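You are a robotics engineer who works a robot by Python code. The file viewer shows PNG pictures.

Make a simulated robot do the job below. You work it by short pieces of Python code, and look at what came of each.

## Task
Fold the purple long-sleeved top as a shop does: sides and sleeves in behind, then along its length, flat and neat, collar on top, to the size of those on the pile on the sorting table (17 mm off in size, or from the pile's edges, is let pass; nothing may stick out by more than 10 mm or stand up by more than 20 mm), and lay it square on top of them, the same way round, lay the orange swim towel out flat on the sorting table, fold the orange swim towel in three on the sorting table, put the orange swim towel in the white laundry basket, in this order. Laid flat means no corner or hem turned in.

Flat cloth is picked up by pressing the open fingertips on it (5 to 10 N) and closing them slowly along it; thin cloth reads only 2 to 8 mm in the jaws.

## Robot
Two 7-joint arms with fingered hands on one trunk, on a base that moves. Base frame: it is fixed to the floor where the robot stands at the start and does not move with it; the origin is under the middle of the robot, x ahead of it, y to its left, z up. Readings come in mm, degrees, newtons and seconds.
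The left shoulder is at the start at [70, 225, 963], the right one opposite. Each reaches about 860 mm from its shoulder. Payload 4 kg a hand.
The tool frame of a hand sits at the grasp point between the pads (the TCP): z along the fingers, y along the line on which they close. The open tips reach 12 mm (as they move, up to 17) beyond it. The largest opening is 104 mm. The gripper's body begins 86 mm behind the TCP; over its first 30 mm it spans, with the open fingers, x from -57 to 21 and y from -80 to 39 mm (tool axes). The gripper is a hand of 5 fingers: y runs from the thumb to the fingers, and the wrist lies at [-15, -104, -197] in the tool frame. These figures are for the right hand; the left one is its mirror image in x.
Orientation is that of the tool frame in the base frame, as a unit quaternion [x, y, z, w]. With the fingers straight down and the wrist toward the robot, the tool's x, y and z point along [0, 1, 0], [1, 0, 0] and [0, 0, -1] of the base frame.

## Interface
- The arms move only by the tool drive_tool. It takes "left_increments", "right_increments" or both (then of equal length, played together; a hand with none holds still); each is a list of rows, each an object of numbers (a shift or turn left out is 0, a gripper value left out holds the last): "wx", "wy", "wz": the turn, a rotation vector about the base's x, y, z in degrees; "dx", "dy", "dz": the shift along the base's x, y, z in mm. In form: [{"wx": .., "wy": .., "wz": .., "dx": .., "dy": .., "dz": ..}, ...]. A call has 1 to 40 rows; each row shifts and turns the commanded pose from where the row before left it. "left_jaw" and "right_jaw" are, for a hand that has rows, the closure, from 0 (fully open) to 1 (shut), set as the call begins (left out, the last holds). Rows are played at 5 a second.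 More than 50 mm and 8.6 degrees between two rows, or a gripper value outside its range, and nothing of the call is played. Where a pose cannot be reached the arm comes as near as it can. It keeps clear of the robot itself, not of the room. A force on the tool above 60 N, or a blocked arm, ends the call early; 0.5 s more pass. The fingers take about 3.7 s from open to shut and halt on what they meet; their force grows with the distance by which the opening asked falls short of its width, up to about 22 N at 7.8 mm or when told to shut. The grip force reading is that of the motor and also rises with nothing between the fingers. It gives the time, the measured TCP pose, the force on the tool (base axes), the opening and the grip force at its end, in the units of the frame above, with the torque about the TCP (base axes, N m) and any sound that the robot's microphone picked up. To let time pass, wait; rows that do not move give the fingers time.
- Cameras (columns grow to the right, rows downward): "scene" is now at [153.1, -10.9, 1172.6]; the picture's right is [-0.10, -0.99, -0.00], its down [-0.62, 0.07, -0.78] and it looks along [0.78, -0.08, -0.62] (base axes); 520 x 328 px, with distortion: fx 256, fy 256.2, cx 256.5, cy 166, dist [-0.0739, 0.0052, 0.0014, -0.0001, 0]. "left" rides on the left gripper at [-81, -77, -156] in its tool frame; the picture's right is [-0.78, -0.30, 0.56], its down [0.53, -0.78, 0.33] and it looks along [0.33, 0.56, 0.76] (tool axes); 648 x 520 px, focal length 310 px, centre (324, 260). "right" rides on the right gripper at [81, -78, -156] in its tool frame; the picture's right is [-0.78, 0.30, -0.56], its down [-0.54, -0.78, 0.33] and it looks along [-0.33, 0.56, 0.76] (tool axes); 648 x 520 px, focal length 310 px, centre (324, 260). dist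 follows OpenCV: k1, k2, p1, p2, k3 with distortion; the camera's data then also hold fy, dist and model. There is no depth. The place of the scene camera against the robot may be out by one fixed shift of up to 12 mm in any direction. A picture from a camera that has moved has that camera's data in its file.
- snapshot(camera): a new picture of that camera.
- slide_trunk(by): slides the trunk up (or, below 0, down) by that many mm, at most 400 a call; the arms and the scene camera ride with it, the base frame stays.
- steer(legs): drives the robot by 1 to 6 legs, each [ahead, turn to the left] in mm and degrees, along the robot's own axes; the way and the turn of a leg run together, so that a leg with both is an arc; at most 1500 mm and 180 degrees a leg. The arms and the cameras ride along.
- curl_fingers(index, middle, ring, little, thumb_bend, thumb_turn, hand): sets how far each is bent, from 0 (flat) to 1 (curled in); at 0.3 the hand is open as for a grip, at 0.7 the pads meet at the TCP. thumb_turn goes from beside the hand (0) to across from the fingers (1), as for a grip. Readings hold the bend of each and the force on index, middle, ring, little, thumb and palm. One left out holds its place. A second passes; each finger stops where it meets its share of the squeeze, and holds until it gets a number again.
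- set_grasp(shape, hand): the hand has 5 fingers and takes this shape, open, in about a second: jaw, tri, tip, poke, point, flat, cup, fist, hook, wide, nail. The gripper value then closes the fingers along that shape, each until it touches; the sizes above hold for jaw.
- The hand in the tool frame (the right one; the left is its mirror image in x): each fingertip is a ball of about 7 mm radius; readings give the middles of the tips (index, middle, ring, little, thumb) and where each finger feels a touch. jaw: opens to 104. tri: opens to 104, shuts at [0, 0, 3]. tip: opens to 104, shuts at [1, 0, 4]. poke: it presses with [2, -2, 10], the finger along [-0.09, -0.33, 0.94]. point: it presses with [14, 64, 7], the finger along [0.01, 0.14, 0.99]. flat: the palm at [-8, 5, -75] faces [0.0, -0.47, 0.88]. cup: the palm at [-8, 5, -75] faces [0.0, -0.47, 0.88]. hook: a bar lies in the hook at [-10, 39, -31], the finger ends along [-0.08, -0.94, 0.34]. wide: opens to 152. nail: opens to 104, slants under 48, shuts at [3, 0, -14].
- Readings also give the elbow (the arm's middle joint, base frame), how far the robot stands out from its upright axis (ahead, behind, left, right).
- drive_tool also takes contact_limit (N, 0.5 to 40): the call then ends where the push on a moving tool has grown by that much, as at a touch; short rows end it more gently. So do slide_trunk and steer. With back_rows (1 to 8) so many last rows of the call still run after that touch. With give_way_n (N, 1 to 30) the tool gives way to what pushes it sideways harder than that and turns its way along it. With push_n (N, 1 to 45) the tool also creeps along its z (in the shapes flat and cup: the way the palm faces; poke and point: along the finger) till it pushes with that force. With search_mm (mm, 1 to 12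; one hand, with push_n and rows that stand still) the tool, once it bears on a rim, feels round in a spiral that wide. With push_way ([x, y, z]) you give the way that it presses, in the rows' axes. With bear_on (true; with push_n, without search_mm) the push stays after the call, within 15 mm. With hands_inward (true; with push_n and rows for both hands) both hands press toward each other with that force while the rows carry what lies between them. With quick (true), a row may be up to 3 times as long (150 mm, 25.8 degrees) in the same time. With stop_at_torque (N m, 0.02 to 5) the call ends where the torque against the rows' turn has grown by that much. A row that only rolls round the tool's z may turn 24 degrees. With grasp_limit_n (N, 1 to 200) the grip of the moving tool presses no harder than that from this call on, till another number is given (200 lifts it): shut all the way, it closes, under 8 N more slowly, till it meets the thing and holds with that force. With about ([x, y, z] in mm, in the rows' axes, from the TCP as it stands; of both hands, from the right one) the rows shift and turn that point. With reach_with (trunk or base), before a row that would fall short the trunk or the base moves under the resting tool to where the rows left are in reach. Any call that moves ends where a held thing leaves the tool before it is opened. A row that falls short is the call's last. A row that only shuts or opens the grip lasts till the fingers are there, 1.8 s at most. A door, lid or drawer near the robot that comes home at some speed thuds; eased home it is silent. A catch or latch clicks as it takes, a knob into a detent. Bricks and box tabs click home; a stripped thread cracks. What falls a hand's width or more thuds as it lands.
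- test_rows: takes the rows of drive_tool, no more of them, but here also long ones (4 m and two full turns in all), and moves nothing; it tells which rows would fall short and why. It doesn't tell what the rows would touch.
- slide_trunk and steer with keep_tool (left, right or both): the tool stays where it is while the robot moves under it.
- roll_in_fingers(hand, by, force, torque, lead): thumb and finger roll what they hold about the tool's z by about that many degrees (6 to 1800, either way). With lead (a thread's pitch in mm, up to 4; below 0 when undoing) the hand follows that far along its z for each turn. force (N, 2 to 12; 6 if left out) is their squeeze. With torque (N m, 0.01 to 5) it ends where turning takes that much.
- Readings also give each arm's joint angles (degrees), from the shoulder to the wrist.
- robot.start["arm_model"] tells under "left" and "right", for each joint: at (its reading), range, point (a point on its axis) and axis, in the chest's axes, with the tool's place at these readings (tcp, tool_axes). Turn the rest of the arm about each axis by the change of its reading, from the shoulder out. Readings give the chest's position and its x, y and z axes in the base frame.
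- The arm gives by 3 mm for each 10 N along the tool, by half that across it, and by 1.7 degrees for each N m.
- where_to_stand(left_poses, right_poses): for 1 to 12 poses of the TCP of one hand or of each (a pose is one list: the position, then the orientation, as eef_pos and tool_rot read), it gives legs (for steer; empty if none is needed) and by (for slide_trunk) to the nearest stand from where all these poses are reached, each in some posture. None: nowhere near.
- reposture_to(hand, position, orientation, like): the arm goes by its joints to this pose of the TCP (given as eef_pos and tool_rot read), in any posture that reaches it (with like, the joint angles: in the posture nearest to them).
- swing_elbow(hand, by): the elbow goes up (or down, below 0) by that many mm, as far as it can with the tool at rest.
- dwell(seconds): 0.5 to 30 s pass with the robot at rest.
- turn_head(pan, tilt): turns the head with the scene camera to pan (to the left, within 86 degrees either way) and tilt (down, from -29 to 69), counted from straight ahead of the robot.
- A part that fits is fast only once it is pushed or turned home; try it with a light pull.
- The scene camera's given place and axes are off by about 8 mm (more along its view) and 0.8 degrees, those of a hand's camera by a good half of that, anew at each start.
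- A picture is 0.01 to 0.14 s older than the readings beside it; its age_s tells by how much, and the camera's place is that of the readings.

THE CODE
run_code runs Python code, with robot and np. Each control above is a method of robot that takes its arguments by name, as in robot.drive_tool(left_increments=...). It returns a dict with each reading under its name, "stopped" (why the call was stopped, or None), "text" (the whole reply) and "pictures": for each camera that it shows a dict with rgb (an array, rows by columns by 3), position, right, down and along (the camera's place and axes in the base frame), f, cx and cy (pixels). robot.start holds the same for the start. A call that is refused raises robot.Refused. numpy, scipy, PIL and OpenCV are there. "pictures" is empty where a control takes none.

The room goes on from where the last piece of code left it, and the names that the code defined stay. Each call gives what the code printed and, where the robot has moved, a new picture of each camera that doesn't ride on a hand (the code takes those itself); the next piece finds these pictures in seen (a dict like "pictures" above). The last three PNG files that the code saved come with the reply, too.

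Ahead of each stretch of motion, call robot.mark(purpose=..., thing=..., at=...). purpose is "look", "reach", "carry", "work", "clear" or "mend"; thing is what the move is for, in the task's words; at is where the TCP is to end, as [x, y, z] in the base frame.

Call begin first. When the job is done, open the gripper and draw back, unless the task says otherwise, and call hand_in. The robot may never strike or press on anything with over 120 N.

Request:
begin()

```text
The code runs in /workdir/runs/start0.
time: 0.0
left_eef_pos: [578.3, 88.4, 1125.6]
left_tool_rot: [0.707, 0.707, 0.0, 0.0]
left_ft_force: [0.0, 0.0, 0.0]
left_moment: [0.0, 0.0, 0.0]
left_grip_width: 103.6
left_finger_force: 0.0
left_shape: jaw
left_bend: [0.3, 0.3, 0.3, 0.3, 0.3, 0.97]
left_finger forces: [0.0, 0.0, 0.0, 0.0, 0.0, 0.1]
left_fingertips: [[-6.1, 57.9, 2.7], [10.9, 58.9, 3.9], [28.4, 59.9, 0.4], [42.9, 57.2, -19.0], [-0.3, -59.7, 1.8]]
left_joint angles: [127.8, 19.8, -83.0, 67.6, 88.0, -97.0, 47.8]
left_elbow: [319.0, 318.0, 1160.0]
right_eef_pos: [435.9, -333.9, 1154.0]
right_tool_rot: [0.707, 0.707, -0.001, -0.001]
right_ft_force: [0.0, 0.0, 0.0]
right_moment: [0.0, 0.0, 0.0]
right_grip_width: 103.6
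right_finger_force: 0.1
right_shape: jaw
right_bend: [0.3, 0.3, 0.3, 0.3, 0.3, 0.97]
right_finger forces: [0.1, 0.0, 0.0, 0.0, 0.0, 0.0]
right_fingertips: [[5.7, 58.4, 2.4], [-11.4, 59.3, 4.4], [-28.5, 59.2, 0.0], [-43.4, 57.3, -19.1], [0.0, -58.4, 1.6]]
right_joint angles: [154.9, 57.2, -102.6, 89.2, -75.2, 101.2, -148.3]
right_elbow: [157.0, -492.0, 1138.0]
trunk travel left (down, up): [-458.0, 482.0]
robot x, y, heading: [0.0, -4.6, 0.1]
stands out: [650.0, 270.0, 390.0, 560.0]
chest position: [0.2, -0.1, 963.4]
chest axes: [[1.0, 0.0, -0.0002], [0.0, 1.0, 0.0001], [0.0002, -0.0001, 1.0]]
head pan, tilt: [-6.0, 38.7]
at 0 s; pictures: scene
```

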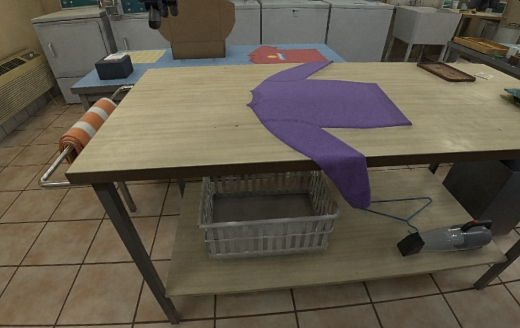

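```python
import numpy as np, cv2, os
from PIL import Image
print(robot.start.keys())
print(robot.start['arm_model'])
def save(p,name,scale=2):
    im=Image.fromarray(np.asarray(p['rgb']).astype(np.uint8))
    im=im.resize((im.width*scale,im.height*scale),Image.LANCZOS)
    im.save(name)
P={}
for c in ['scene','left','right']:
    r=robot.snapshot(camera=c)
    p=r['pictures'][c]; P[c]=p
    print(c,{k:v for k,v in p.items() if k!='rgb'})
    save(p,f'{c}0.png',3 if c=='scene' else 2)
print(r['text'])
print(os.getcwd(), os.listdir('.'))
```

```text
dict_keys(['stopped', 'text', 'time', 'left_eef_pos', 'left_tool_rot', 'left_ft_force', 'left_moment', 'left_grip_width', 'left_finger_force', 'left_shape', 'left_bend', 'left_finger forces', 'left_fingertips', 'left_joint angles', 'left_elbow', 'right_eef_pos', 'right_tool_rot', 'right_ft_force', 'right_moment', 'right_grip_width', 'right_finger_force', 'right_shape', 'right_bend', 'right_finger forces', 'right_fingertips', 'right_joint angles', 'right_elbow', 'trunk travel left (down, up)', 'robot x, y, heading', 'stands out', 'chest position', 'chest axes', 'head pan, tilt', 'pictures', 'arm_model'])
{'left': {'at': [127.85, 19.76, -83.05, 67.62, 87.96, -97.03, 47.81], 'range': [[-66.0, 170.0], [-23.0, 147.0], [-147.0, 147.0], [2.0, 144.0], [-164.0, 164.0], [-115.0, 115.0], [-172.0, 172.0]], 'point': [[69.8, 155.1, 0.1], [69.8, 225.1, 0.1], [143.4, 258.6, 57.2], [318.9, 318.0, 196.7], [376.7, 258.4, 254.5], [473.5, 103.5, 359.7], [506.6, 103.5, 315.8]], 'axis': [[0.0, -1.0, 0.0001], [-0.6137, 0.0001, 0.7895], [-0.7431, -0.3381, -0.5775], [0.6415, -0.114, -0.7586], [-0.4593, 0.735, -0.4988], [-0.5913, -0.672, -0.4458], [-0.6017, -0.0005, 0.7987]], 'slides': [False, False, False, False, False, False, False], 'tcp': [578.0, 88.6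, 162.4], 'tool_axes': [[-0.0008, 1.0, 0.0], [1.0, 0.0008, -0.0001], [-0.0001, 0.0, -1.0]]}, 'right': {'at': [154.88, 57.23, -102.61, 89.2, -75.19, 101.25, -148.26], 'range': [[-66.0, 170.0], [-23.0, 147.0], [-147.0, 147.0], [2.0, 144.0], [-164.0, 164.0], [-115.0, 115.0], [-172.0, 172.0]], 'point': [[69.8, -154.9, 0.1], [69.8, -224.9, 0.1], [92.6, -308.1, 48.6], [156.6, -491.8, 174.9], [215.5, -457.5, 249.7], [331.2, -348.7, 388.2], [364.3, -348.7, 344.3]], 'axis': [[0.0, -1.0, 0.0001], [0.9055, 0.0, -0.4244], [0.2297, -0.8408, 0.4902], [-0.8058, 0.1182, 0.5803], [0.549, 0.5165, 0.6571], [-0.4206, 0.8501, -0.3168], [0.6013, -0.0002, -0.799]], 'slides': [False, False, False, False, False, False, False], 'tcp': [435.5, -333.7, 190.9], 'tool_axes': [[-0.0004, 1.0, -0.0006], [1.0, 0.0004, -0.0007], [-0.0007, -0.0006, -1.0]]}}
scene {'position': array([ 153.1,  -10.9, 1172.6]), 'right': array([-1.047e-01, -9.945e-01, -1.000e-04]), 'down': array([-0.6214,  0.0655, -0.7808]), 'along': array([ 0.7765, -0.0817, -0.6248]), 'f': 256.0, 'cx': 256.5, 'cy': 166.0, 'fy': 256.2, 'dist': array([-0.0739,  0.0052,  0.0014, -0.0001,  0.    ]), 'model': 'radial', 'age_s': 0.041}
left {'position': array([ 500.8,    7.1, 1281.4]), 'right': array([-0.2957, -0.7763, -0.5567]), 'down': array([-0.7772,  0.5344, -0.3323]), 'along': array([ 0.5555,  0.3345, -0.7613]), 'f': 310.2, 'cx': 324.0, 'cy': 260.0, 'age_s': 0.023}
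right {'position': array([ 359. , -252.4, 1309.7]), 'right': array([ 0.2967, -0.7758,  0.5569]), 'down': array([-0.7771, -0.5351, -0.3314]), 'along': array([ 0.5552, -0.3345, -0.7616]), 'f': 310.2, 'cx': 324.0, 'cy': 260.0, 'age_s': 0.051}
taken
/workdir/runs/start0 ['now.json', '.link', 'left0.png', '.new', '.mark', '.shown', 'right0.png', 'scene0.png', 'printed.txt', 'pics']
at 0 s; pictures: scene0.png, left0.png, right0.png
```

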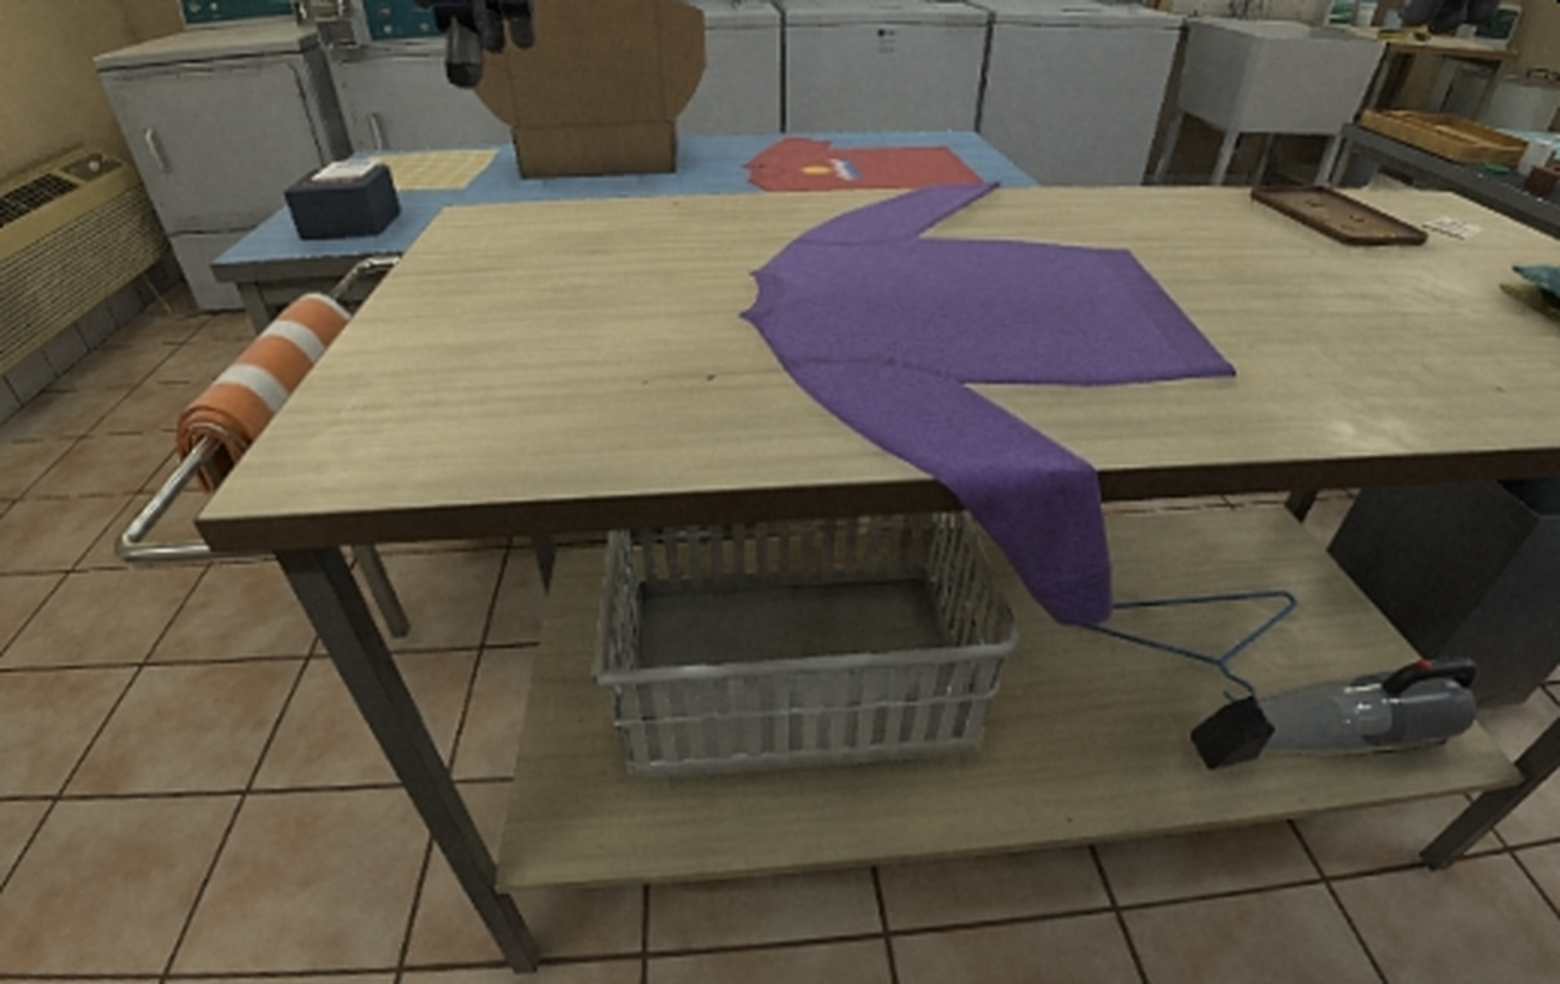

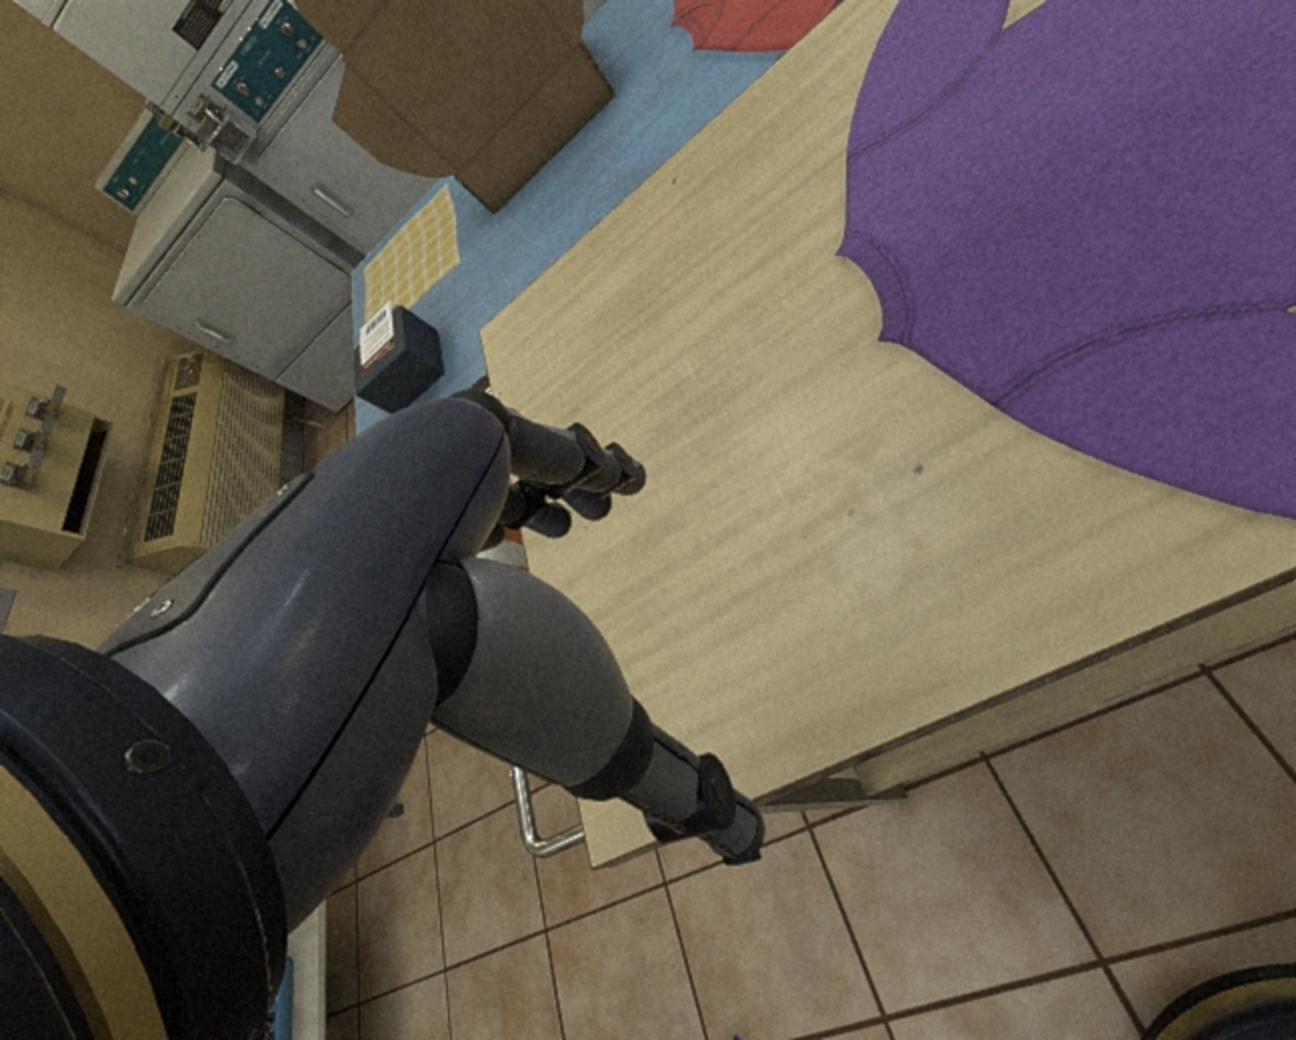

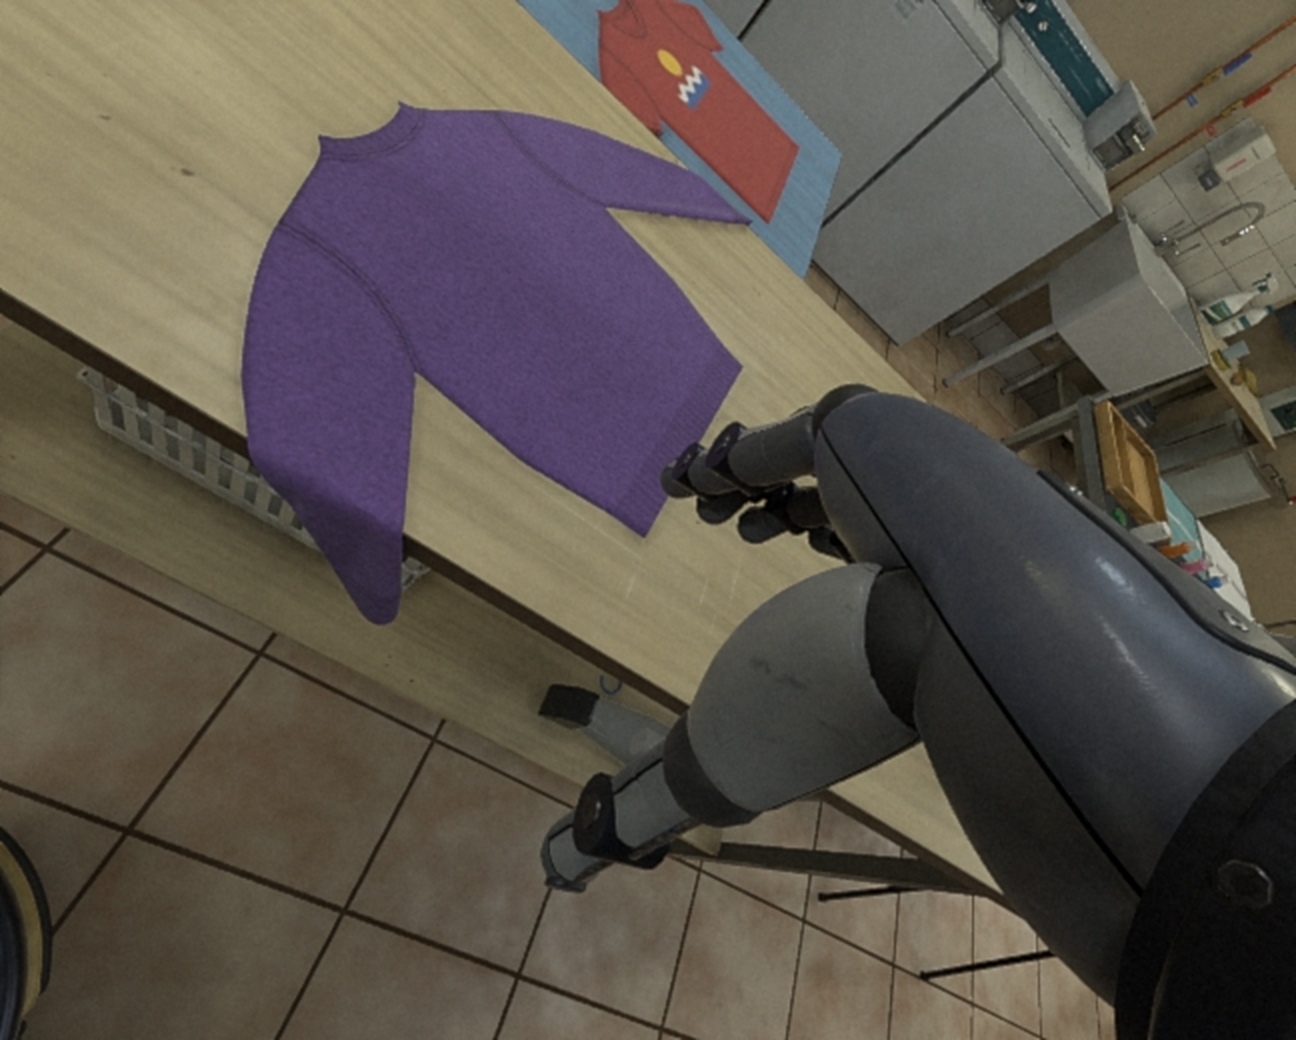

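```python
def ray(p,u,v):
    f=p['f']; fy=p.get('fy',f)
    if 'dist' in p:
        K=np.array([[f,0,p['cx']],[0,fy,p['cy']],[0,0,1.]])
        x,y=cv2.undistortPoints(np.array([[[u,v]]],float),K,np.array(p['dist'],float))[0,0]
    else:
        x=(u-p['cx'])/f; y=(v-p['cy'])/fy
    d=x*np.array(p['right'])+y*np.array(p['down'])+np.array(p['along'])
    return np.array(p['position'],float), d/np.linalg.norm(d)
def onz(p,u,v,z):
    o,d=ray(p,u,v); return o+d*(z-o[2])/d[2]
def tri(*obs):
    A=np.zeros((3,3));b=np.zeros(3);R=[]
    for p,u,v in obs:
        o,d=ray(p,u,v); M=np.eye(3)-np.outer(d,d); A+=M;b+=M@o;R.append((o,M))
    x=np.linalg.solve(A,b)
    return x,[round(float(np.linalg.norm(M@(x-o))),1) for o,M in R]
def proj(p,X):
    X=np.atleast_2d(np.array(X,float))-np.array(p['position'])
    z=X@np.array(p['along']); x=X@np.array(p['right'])/z; y=X@np.array(p['down'])/z
    if 'dist' in p:
        k1,k2,p1,p2,k3=p['dist']; r2=x*x+y*y; g=1+k1*r2+k2*r2*r2+k3*r2**3
        x,y=x*g+2*p1*x*y+p2*(r2+2*x*x), y*g+p1*(r2+2*y*y)+2*p2*x*y
    return np.stack([p['cx']+p['f']*x,p['cy']+p.get('fy',p['f'])*y],-1),z
np.set_printoptions(precision=1,suppress=True)
S,L,R_=P['scene'],P['left'],P['right']
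def s(u,v):return (S,u/3-.33,v/3-.33)
def l(u,v):return (L,u/2-.25,v/2-.25)
def rr(u,v):return (R_,u/2-.25,v/2-.25)
print('collar near',tri(s(740,316),l(880,339),rr(320,136)))
print('collar far',tri(s(751,272),l(836,253),rr(400,102)))
print('spot',tri(s(710,377),l(918,468),rr(187,172)))
print('pit near',tri(s(962,383),l(1289,309),rr(415,373)))
print('pit far',tri(s(917,237),l(1005,30),rr(606,207)))
print('hem near',tri(s(1236,375),rr(645,537)))
print('hem far',tri(s(1130,251),rr(741,367)))
print('corner near left',tri(s(197,521),l(592,866)))
print('corner far left',tri(s(442,208),l(481,329)))
robot.mark(purpose='look',thing='the pile on the sorting table',at=[435.9,-333.9,1154])
r=robot.turn_head(pan=-45,tilt=35)
print(r['text'])
p=r['pictures'].get('scene') or robot.snapshot(camera='scene')['pictures']['scene']
P['s1']=p; save(p,'s1.png',3)
```

```text
collar near (array([816.8, -46.1, 865.4]), [7.7, 3.9, 6.0])
collar far (array([916. , -63. , 867.6]), [9.2, 4.9, 6.0])
spot (array([707.3, -13.7, 863.4]), [7.0, 4.3, 5.9])
pit near (array([ 673.1, -214.7,  863.9]), [6.1, 3.4, 4.6])
pit far (array([1007.1, -265. ,  864.7]), [7.3, 2.1, 5.6])
hem near (array([ 661.3, -451.9,  866.4]), [3.6, 3.6])
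hem far (array([ 932.3, -489.2,  871.4]), [7.2, 7.2])
corner near left (array([573.2, 340.6, 850.5]), [3.7, 3.7])
corner far left (array([1260.3,  333.9,  839.5]), [2.2, 2.2])
time: 1.4
left_eef_pos: [578.3, 88.4, 1125.6]
left_tool_rot: [0.707, 0.707, 0.0, 0.0]
left_ft_force: [0.0, 0.0, 0.0]
left_moment: [0.01, 0.0, 0.0]
left_grip_width: 103.6
left_finger_force: 0.0
left_shape: jaw
left_bend: [0.3, 0.3, 0.3, 0.3, 0.3, 0.97]
left_finger forces: [0.0, 0.0, 0.1, 0.0, 0.0, 0.1]
left_fingertips: [[-6.1, 57.9, 2.7], [10.9, 58.9, 3.9], [28.4, 59.9, 0.4], [42.9, 57.2, -19.0], [-0.3, -59.7, 1.8]]
left_joint angles: [127.8, 19.8, -83.0, 67.6, 88.0, -97.0, 47.8]
left_elbow: [319.0, 318.0, 1160.0]
right_eef_pos: [435.9, -334.0, 1154.0]
right_tool_rot: [0.707, 0.707, -0.001, -0.001]
right_ft_force: [0.0, 0.0, 0.1]
right_moment: [0.0, 0.01, 0.0]
right_grip_width: 103.6
right_finger_force: 0.0
right_shape: jaw
right_bend: [0.3, 0.3, 0.3, 0.3, 0.3, 0.97]
right_finger forces: [0.0, 0.1, 0.0, 0.0, 0.0, 0.0]
right_fingertips: [[5.7, 58.4, 2.4], [-11.4, 59.3, 4.4], [-28.5, 59.2, 0.0], [-43.4, 57.3, -19.1], [0.0, -58.4, 1.6]]
right_joint angles: [154.9, 57.2, -102.6, 89.2, -75.2, 101.2, -148.3]
right_elbow: [157.0, -492.0, 1138.0]
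trunk travel left (down, up): [-458.0, 482.0]
robot x, y, heading: [0.0, -4.6, 0.1]
stands out: [650.0, 270.0, 390.0, 560.0]
chest position: [0.2, -0.1, 963.4]
chest axes: [[1.0, 0.0, -0.0001], [0.0, 1.0, 0.0001], [0.0001, -0.0001, 1.0]]
head pan, tilt: [-44.9, 35.1]
at 1 s; pictures: scene, s1.png
```

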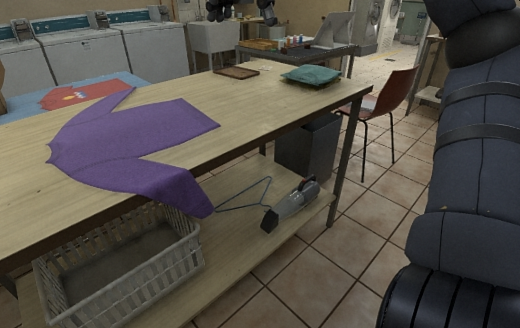

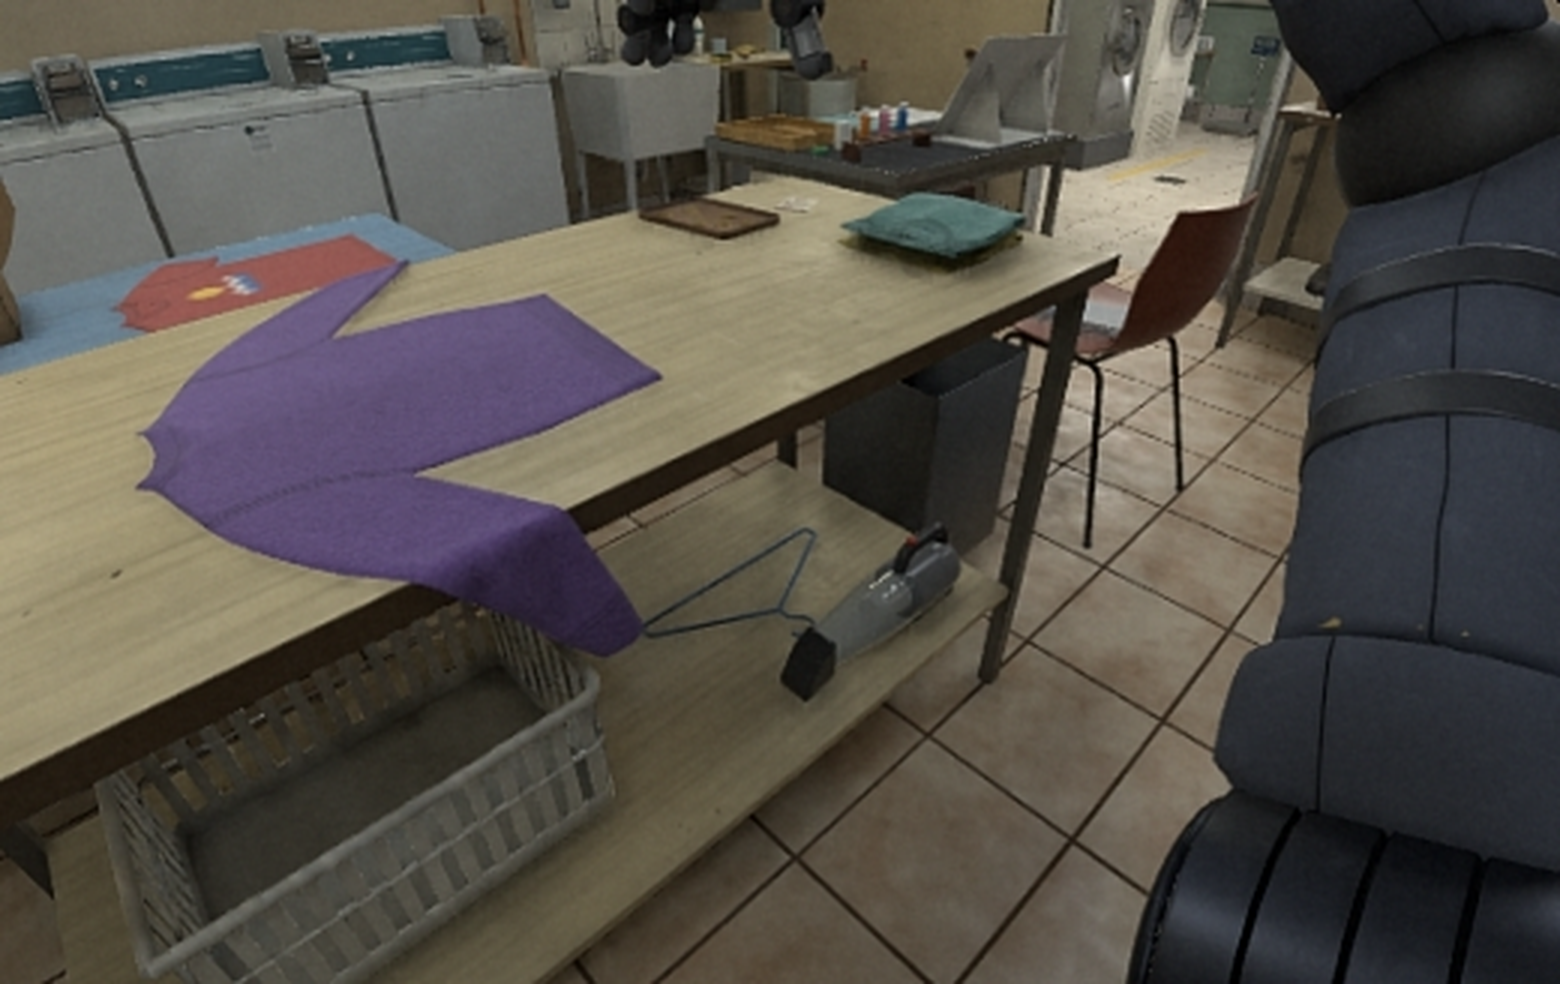

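```python
def ortho(p,z,xr,yr,res=1.0,grid=100,name=None,marks=None):
    # image: up = +x, left = +y
    xs=np.arange(xr[1],xr[0],-res); ys=np.arange(yr[1],yr[0],-res)
    X,Y=np.meshgrid(xs,ys,indexing='ij')
    uv,zz=proj(p,np.stack([X.ravel(),Y.ravel(),np.full(X.size,z)],-1))
    Q=np.stack([X.ravel(),Y.ravel(),np.full(X.size,z)],-1)-np.array(p['position'])
    cosang=zz/np.linalg.norm(Q,axis=1)
    uv[(cosang<0.45)]=-100
    im=cv2.remap(np.asarray(p['rgb']).astype(np.uint8),uv[:,0].reshape(X.shape).astype(np.float32),uv[:,1].reshape(X.shape).astype(np.float32),cv2.INTER_CUBIC)
    raw=im.copy()
    if grid:
        ov=im.copy()
        for gx in np.arange(np.ceil(xr[0]/grid)*grid,xr[1],grid):
            r_=int(round((xr[1]-gx)/res)); cv2.line(ov,(0,r_),(im.shape[1],r_),(255,255,255),1)
        for gy in np.arange(np.ceil(yr[0]/grid)*grid,yr[1],grid):
            c_=int(round((yr[1]-gy)/res)); cv2.line(ov,(c_,0),(c_,im.shape[0]),(255,255,255),1)
        im=cv2.addWeighted(im,0.7,ov,0.3,0)
        for gx in np.arange(np.ceil(xr[0]/grid)*grid,xr[1],grid):
            r_=int(round((xr[1]-gx)/res)); cv2.putText(im,str(int(gx)),(2,r_-2),0,0.45,(255,255,0),1)
        for gy in np.arange(np.ceil(yr[0]/grid)*grid,yr[1],grid):
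            c_=int(round((yr[1]-gy)/res)); cv2.putText(im,str(int(gy)),(c_+2,12),0,0.45,(0,255,255),1)
    if marks is not None:
        for m in marks:
            cv2.drawMarker(im,(int(round((yr[1]-m[1])/res)),int(round((xr[1]-m[0])/res))),(255,0,0),cv2.MARKER_CROSS,12,1)
    if name: Image.fromarray(im).save(name)
    return raw
ortho(P['s1'],860,(400,1400),(-1400,400),1.2,name='o1.png')
ortho(P['right'],860,(400,1400),(-900,400),1.0,name='o2.png')
ortho(P['scene'],860,(400,1400),(-1200,500),1.2,name='o3.png')
```

```text
at 1 s; pictures: o1.png, o2.png, o3.png
```

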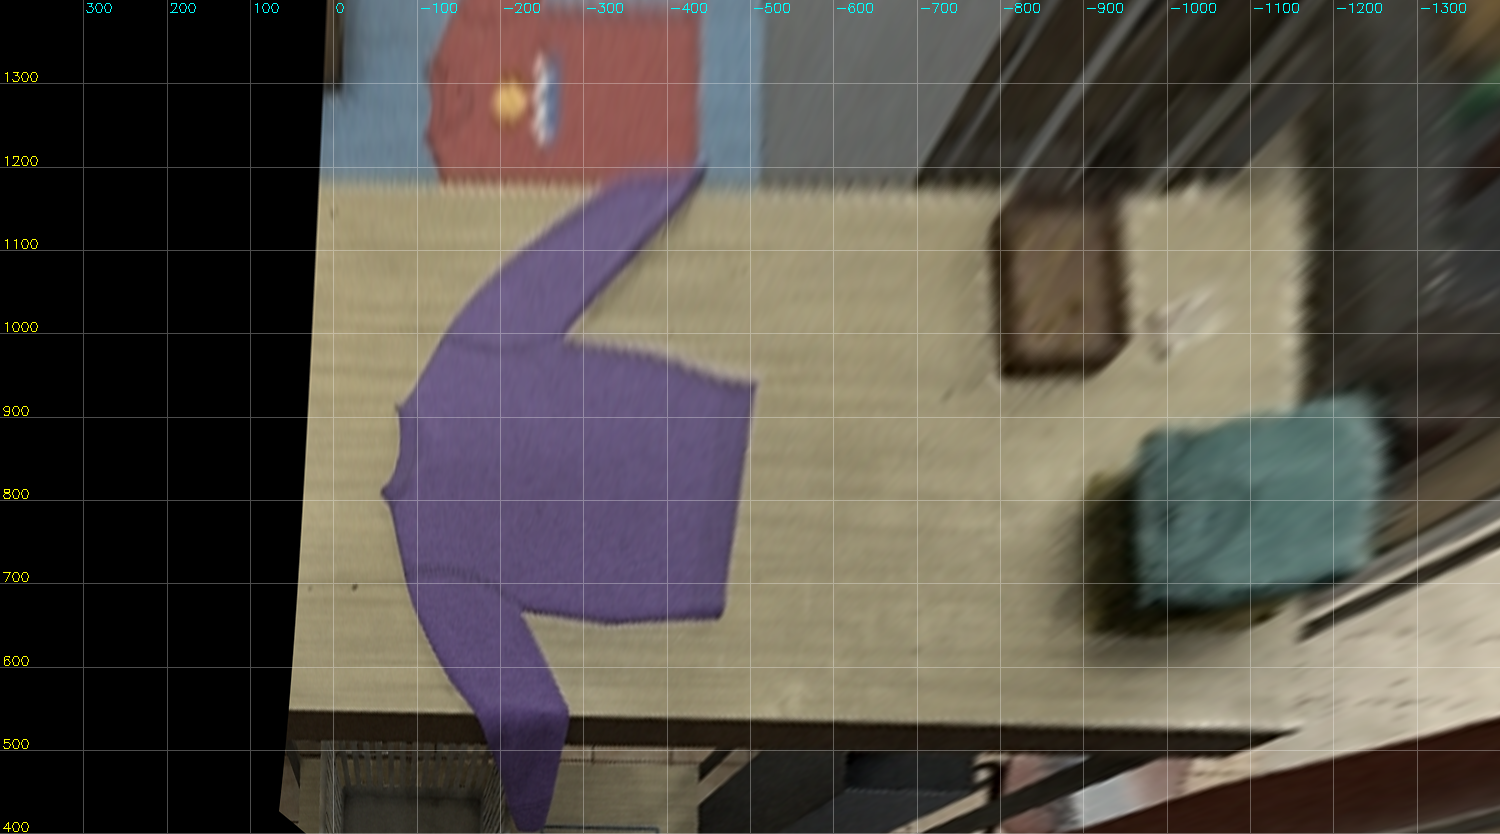

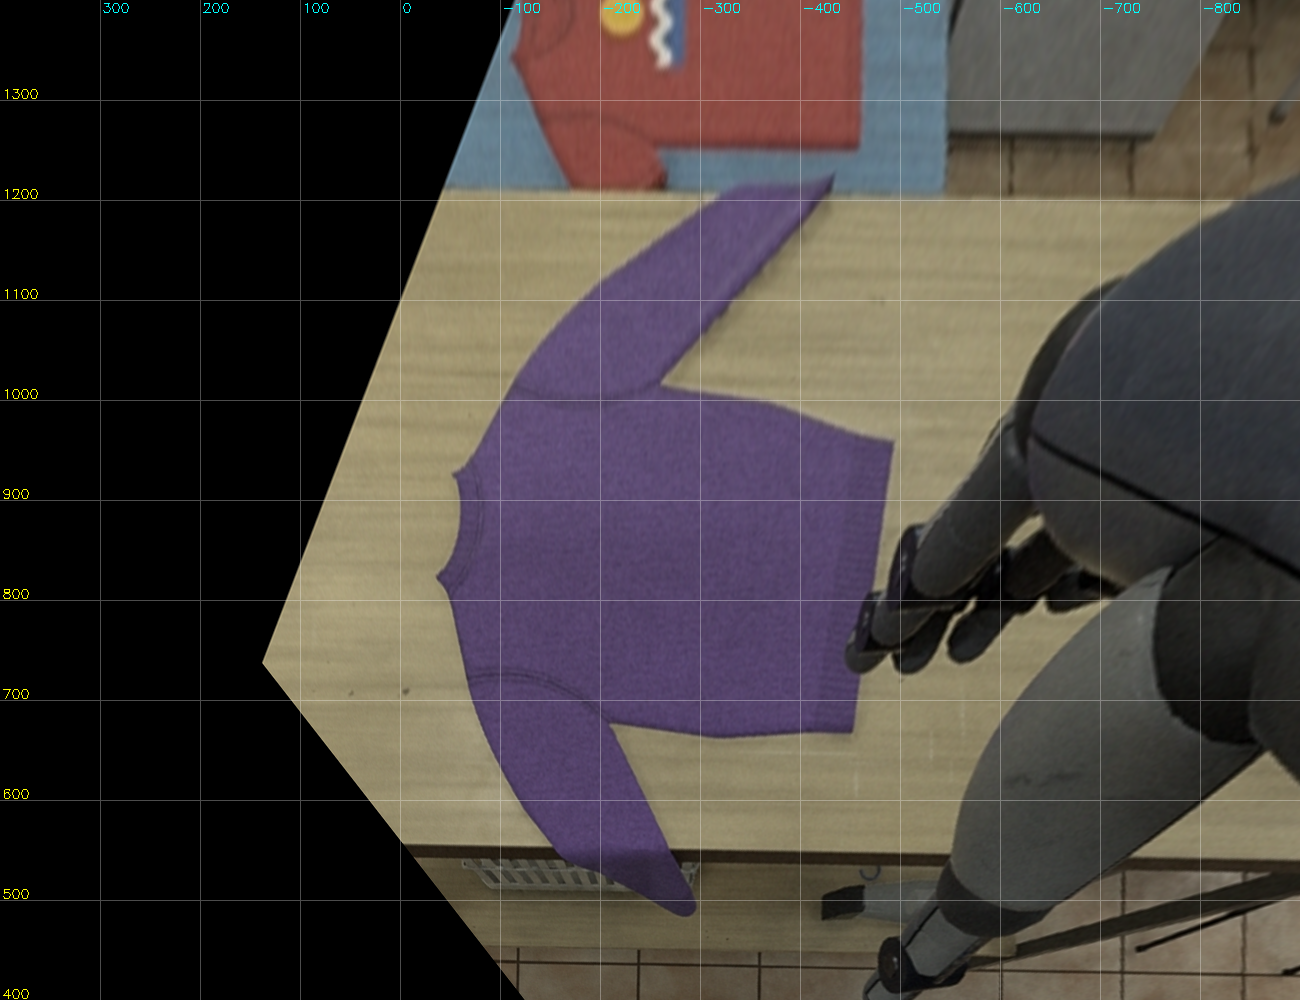

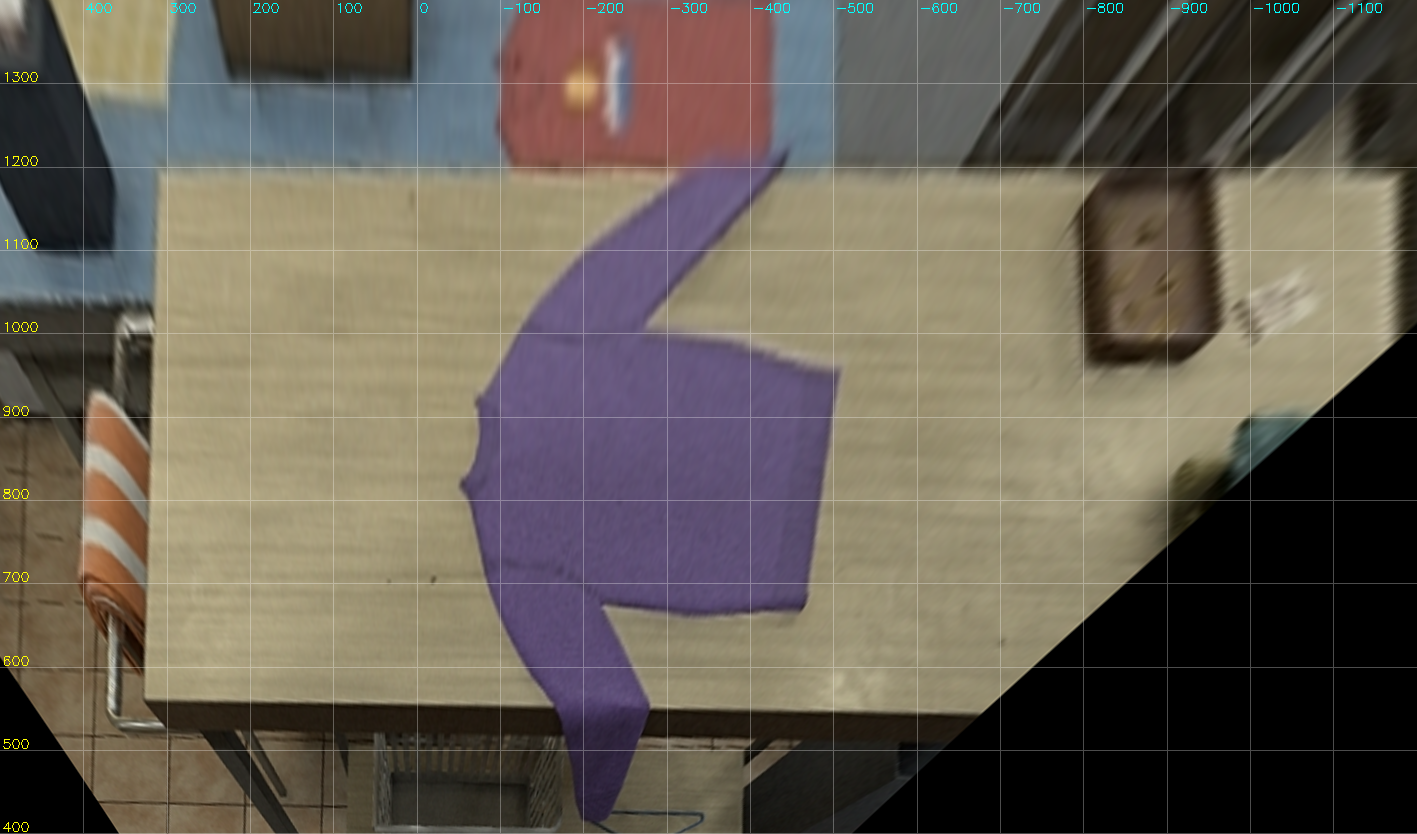

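```python
S1=P['s1']
def s1(u,v):return (S1,u/3-.33,v/3-.33)
print('cuff near', tri(s(1085,624),rr(383,622)))
print('leg FL foot', onz(*s(527,970),0), 'leg FR foot', onz(*s(1437,868),0), onz(*s1(988,684),0))
print('shelf FL corner', tri(s(497,890),l(862,797)))
print('shelf FR corner', tri(s(1523,783),rr(715,855)), tri(s1(1005,598),rr(715,855)))
print('basket FL rim', tri(s(598,680),rr(78,372)))
print('basket FR rim', tri(s(1016,645),rr(428,570)))
print('vac', tri(s(1212,768),rr(540,712)))
print('far cuff', tri(s(999,184),rr(751,222)))
for z in [100,200,300]:
    print(z,[onz(*rr(*q),z) for q in [(0,828),(35,880),(50,940),(25,1030)]], [onz(*l(*q),z) for q in [(1145,1035),(1200,985),(1290,964)]])
print('rail near corner',tri(s(122,552),l(535,850)))
```

```text
cuff near (array([ 528.2, -301.2,  722.6]), [2.0, 2.0])
leg FL foot [589.7 288.9   0. ] leg FR foot [  558.4 -1130.3     0. ] [  550.  -1114.8     0. ]
shelf FL corner (array([604.6, 290.8, 222.1]), [9.9, 9.9])
shelf FR corner (array([  555.5, -1092.9,   264.9]), [3.7, 3.7]) (array([  570.1, -1142.3,   200.9]), [0.8, 0.8])
basket FL rim (array([688.8, 109.3, 492.6]), [15.3, 15.3])
basket FR rim (array([ 663.1, -331.1,  538.2]), [1.0, 1.0])
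vac (array([ 635.9, -643.5,  285.1]), [5.0, 5.0])
far cuff (array([1196.6, -432.8,  867.8]), [6.1, 6.1])
100 [array([246.6, -83. , 100. ]), array([ 207.4, -153.8,  100. ]), array([ 155.3, -211. ,  100. ]), array([  69.6, -248.1,  100. ])] [array([241.2, 131.8, 100. ]), array([273.7,  42.1, 100. ]), array([271.3, -57.6, 100. ])]
200 [array([255.9, -97. , 200. ]), array([ 219.9, -162. ,  200. ]), array([ 172.1, -214.4,  200. ]), array([  93.5, -248.4,  200. ])] [array([263.2, 121.2, 200. ]), array([293. ,  39.1, 200. ]), array([290.7, -52.1, 200. ])]
300 [array([ 265.2, -111. ,  300. ]), array([ 232.5, -170.1,  300. ]), array([ 189. , -217.9,  300. ]), array([ 117.5, -248.8,  300. ])] [array([285.2, 110.7, 300. ]), array([312.2,  36.1, 300. ]), array([310.2, -46.6, 300. ])]
rail near corner (array([616.2, 447.9, 792.1]), [3.2, 3.2])
at 1 s; pictures: none, as the robot has not moved
```

```python
from scipy.spatial.transform import Rotation as Rot, Slerp
from scipy.optimize import least_squares
AM=robot.start['arm_model']
def fk(hand,q):
    m=AM[hand]; Rm=np.eye(3); t=np.zeros(3); pts=[]
    for i in range(7):
        p=np.array(m['point'][i]); a=np.array(m['axis'][i]); a=a/np.linalg.norm(a)
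        pts.append(Rm@p+t)
        Ri=Rot.from_rotvec(a*np.radians(q[i]-m['at'][i])).as_matrix()
        t=Rm@(p-Ri@p)+t; Rm=Rm@Ri
    return Rm@np.array(m['tcp'])+t, Rm@np.array(m['tool_axes']).T, pts
def Rz(a): return Rot.from_euler('z',a,degrees=True).as_matrix()
R0=np.array([[0,1,0],[1,0,0],[0,0,-1.]]).T
def ori(yaw=0,pitch=0,roll=0):
    # yaw about base z; pitch>0 tips the fingers forward (along tool y); roll about the closing line
    return Rz(yaw)@Rot.from_euler('y',-pitch,degrees=True).as_matrix()@Rot.from_euler('x',roll,degrees=True).as_matrix()@R0
def ik(hand,pos,Rm,base,q0=None,margin=3):
    bx,by,h,cz=base
    pl=Rz(-h)@(np.array(pos,float)-np.array([bx,by,cz])); Rl=Rz(-h)@Rm
    rg=np.array(AM[hand]['range']); lo=rg[:,0]+margin; hi=rg[:,1]-margin
    q0=np.clip(np.array(AM[hand]['at'] if q0 is None else q0,float),lo+.1,hi-.1)
    def f(q):
        p,Rq,_=fk(hand,q)
        return np.r_[p-pl,300*Rot.from_matrix(Rq@Rl.T).as_rotvec(),0.01*(q-q0)]
    s_=least_squares(f,q0,bounds=(lo,hi),max_nfev=60)
    e=f(s_.x); return s_.x,np.linalg.norm(e[:3]),np.degrees(np.linalg.norm(e[3:6])/300)
print(fk('left',AM['left']['at'])[:2])
for cz in [1100,1200,1300]:
    base=(250,-175,-8,cz)
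    for hand,pos,o in [('left',(1010,-110,862),ori(-8)),('right',(950,-480,862),ori(-8)),('right',(1150,-370,862),ori(0,0)),('right',(1150,-370,862),ori(0,25)),('left',(720,-80,862),ori(-8)),('right',(680,-440,862),ori(-8))]:
        q,e,a=ik(hand,pos,o,base)
        print(cz,hand,pos,q,round(e,1),round(a,1),fk(hand,q)[2][3])
```

```text
(array([578. ,  88.6, 162.4]), array([[-0.,  1., -0.],
       [ 1.,  0.,  0.],
       [ 0., -0., -1.]]))
1100 left (1010, -110, 862) [ 89.4  25.2 -97.2  60.9  67.8 -54.5  45.1] 0.0 0.0 [376.8 347.8  -5.5]
1100 right (950, -480, 862) [  97.8   28.4 -113.6   64.4 -101.6   46.2 -133.7] 0.0 0.0 [ 367.1 -365.8   32.6]
1100 right (1150, -370, 862) [  85.8   -6.   -99.9    8.1  -88.9   38.7 -169. ] 88.5 9.4 [ 394.8 -170.7  -27. ]
1100 right (1150, -370, 862) [  81.1   -6.4 -101.1    7.2 -100.4   16.2 -158.9] 46.2 2.8 [ 391.1 -168.6  -53.9]
1100 left (720, -80, 862) [  91.3   52.7 -100.6  134.4   46.5  -79.3   88.1] 0.0 0.0 [285.3 475.9   1.2]
1100 right (680, -440, 862) [ 104.8   58.9 -115.9  133.2 -131.8   68.1  -94.5] 0.0 0.0 [ 251.7 -498.2   39.2]
1200 left (1010, -110, 862) [ 80.3  22.  -99.6  54.3  62.8 -45.2  47.5] 0.0 0.0 [378.1 330.7 -55.8]
1200 right (950, -480, 862) [  89.4   24.4 -119.6   58.2 -104.9   35.7 -128.8] 0.0 0.0 [ 377.4 -345.3  -13.1]
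1200 right (1150, -370, 862) [  78.3   -6.3 -106.1    7.2  -85.2   30.6 -168.3] 103.3 9.5 [ 387.9 -169.8  -71.3]
1200 right (1150, -370, 862) [  72.5   -6.1  -92.9    7.1 -126.5    9.7 -142.5] 69.3 2.9 [ 380.5 -170.2  -98.8]
1200 left (720, -80, 862) [  77.2   50.4 -106.   128.3   28.6  -73.6   92.7] 0.0 0.0 [288.3 467.1 -55.1]
1200 right (680, -440, 862) [  87.1   56.1 -116.8  127.2 -150.4   64.   -87.7] 0.0 0.0 [ 268.  -488.8  -19.1]
1300 left (1010, -110, 862) [  70.4   14.  -100.8   37.2   63.6  -34.2   43.1] 0.0 0.0 [ 374.7  285.9 -112.6]
1300 right (950, -480, 862) [  75.6   18.2 -116.    42.6 -107.    28.4 -133. ] 0.0 0.0 [ 376.8 -310.7  -87.6]
1300 right (1150, -370, 862) [  71.7   -6.3 -121.     7.2  -75.    22.2 -164.9] 130.2 9.9 [ 376.2 -171.6 -112.1]
1300 right (1150, -370, 862) [  66.9   -6.2 -121.7    7.1 -161.     5.6  -80.3] 105.6 2.6 [ 365.7 -172.5 -137.8]
1300 left (720, -80, 862) [  64.4   46.1 -108.5  116.5   14.8  -66.5   97.1] 0.0 0.0 [ 285.9  449.6 -110.5]
1300 right (680, -440, 862) [  70.7   51.2 -113.5  114.8 -161.    58.5  -85.2] 4.4 1.6 [ 276.  -470.4  -80.5]
at 1 s; pictures: none, as the robot has not moved
```

```python
def brief(r):
    print('t',r['time'],'stop',r['stopped'],'base',r['robot x, y, heading'],'chest',r['chest position'])
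    for h in ['left','right']:
        print(' ',h,np.array(r[h+'_eef_pos']),np.round(r[h+'_tool_rot'],3).tolist(),'F',np.array(r[h+'_ft_force']),'w',r[h+'_grip_width'],'gf',r[h+'_finger_force'],'ff',r[h+'_finger forces'],'q',np.round(r[h+'_joint angles']).astype(int).tolist())
def snap(c): return robot.snapshot(camera=c)['pictures'][c]
robot.mark(purpose='reach',thing='the purple long-sleeved top',at=[425,-700,1394])
r=robot.slide_trunk(by=240); brief(r)
r=robot.steer(legs=[[0,-35],[305,0]]); brief(r)
ST=r
P['r2']=snap('right'); P['s2']=snap('scene'); P['l2']=snap('left')
save(P['r2'],'a.png',2); save(P['s2'],'b.png',3); save(P['l2'],'c.png',2)
```

```text
t 5.0 stop None base [0.0, -4.6, 0.1] chest [0.5, -0.3, 1203.0]
  left [ 578.7   88.2 1364.8] [0.706, 0.708, -0.001, -0.001] F [ 1.5 -0.1  0.4] w 103.6 gf 0.0 ff [0.0, 0.0, 0.0, 0.0, 0.0, 0.0] q [128, 20, -83, 68, 88, -97, 48]
  right [ 436.3 -334.8 1393.2] [0.707, 0.707, -0.001, -0.001] F [0.  1.6 1. ] w 103.6 gf 0.0 ff [0.0, 0.1, 0.0, 0.0, 0.0, 0.1] q [155, 57, -103, 89, -75, 101, -148]
t 8.8 stop None base [247.7, -175.3, -34.7] chest [245.8, -172.0, 1203.1]
  left [ 770.8 -428.9 1367.4] [0.886, 0.464, 0.0, 0.001] F [-1.5 -0.9  1.6] w 103.6 gf 0.1 ff [0.1, 0.0, 0.0, 0.0, 0.0, 0.1] q [128, 20, -83, 67, 88, -97, 48]
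  right [ 413.2 -694.1 1394.8] [0.886, 0.464, 0.0, 0.001] F [1.1 0.8 1.8] w 103.6 gf 0.0 ff [0.0, 0.0, 0.1, 0.1, 0.0, 0.0] q [155, 57, -103, 89, -75, 101, -148]
at 9 s; pictures: scene, a.png, b.png, c.png
```

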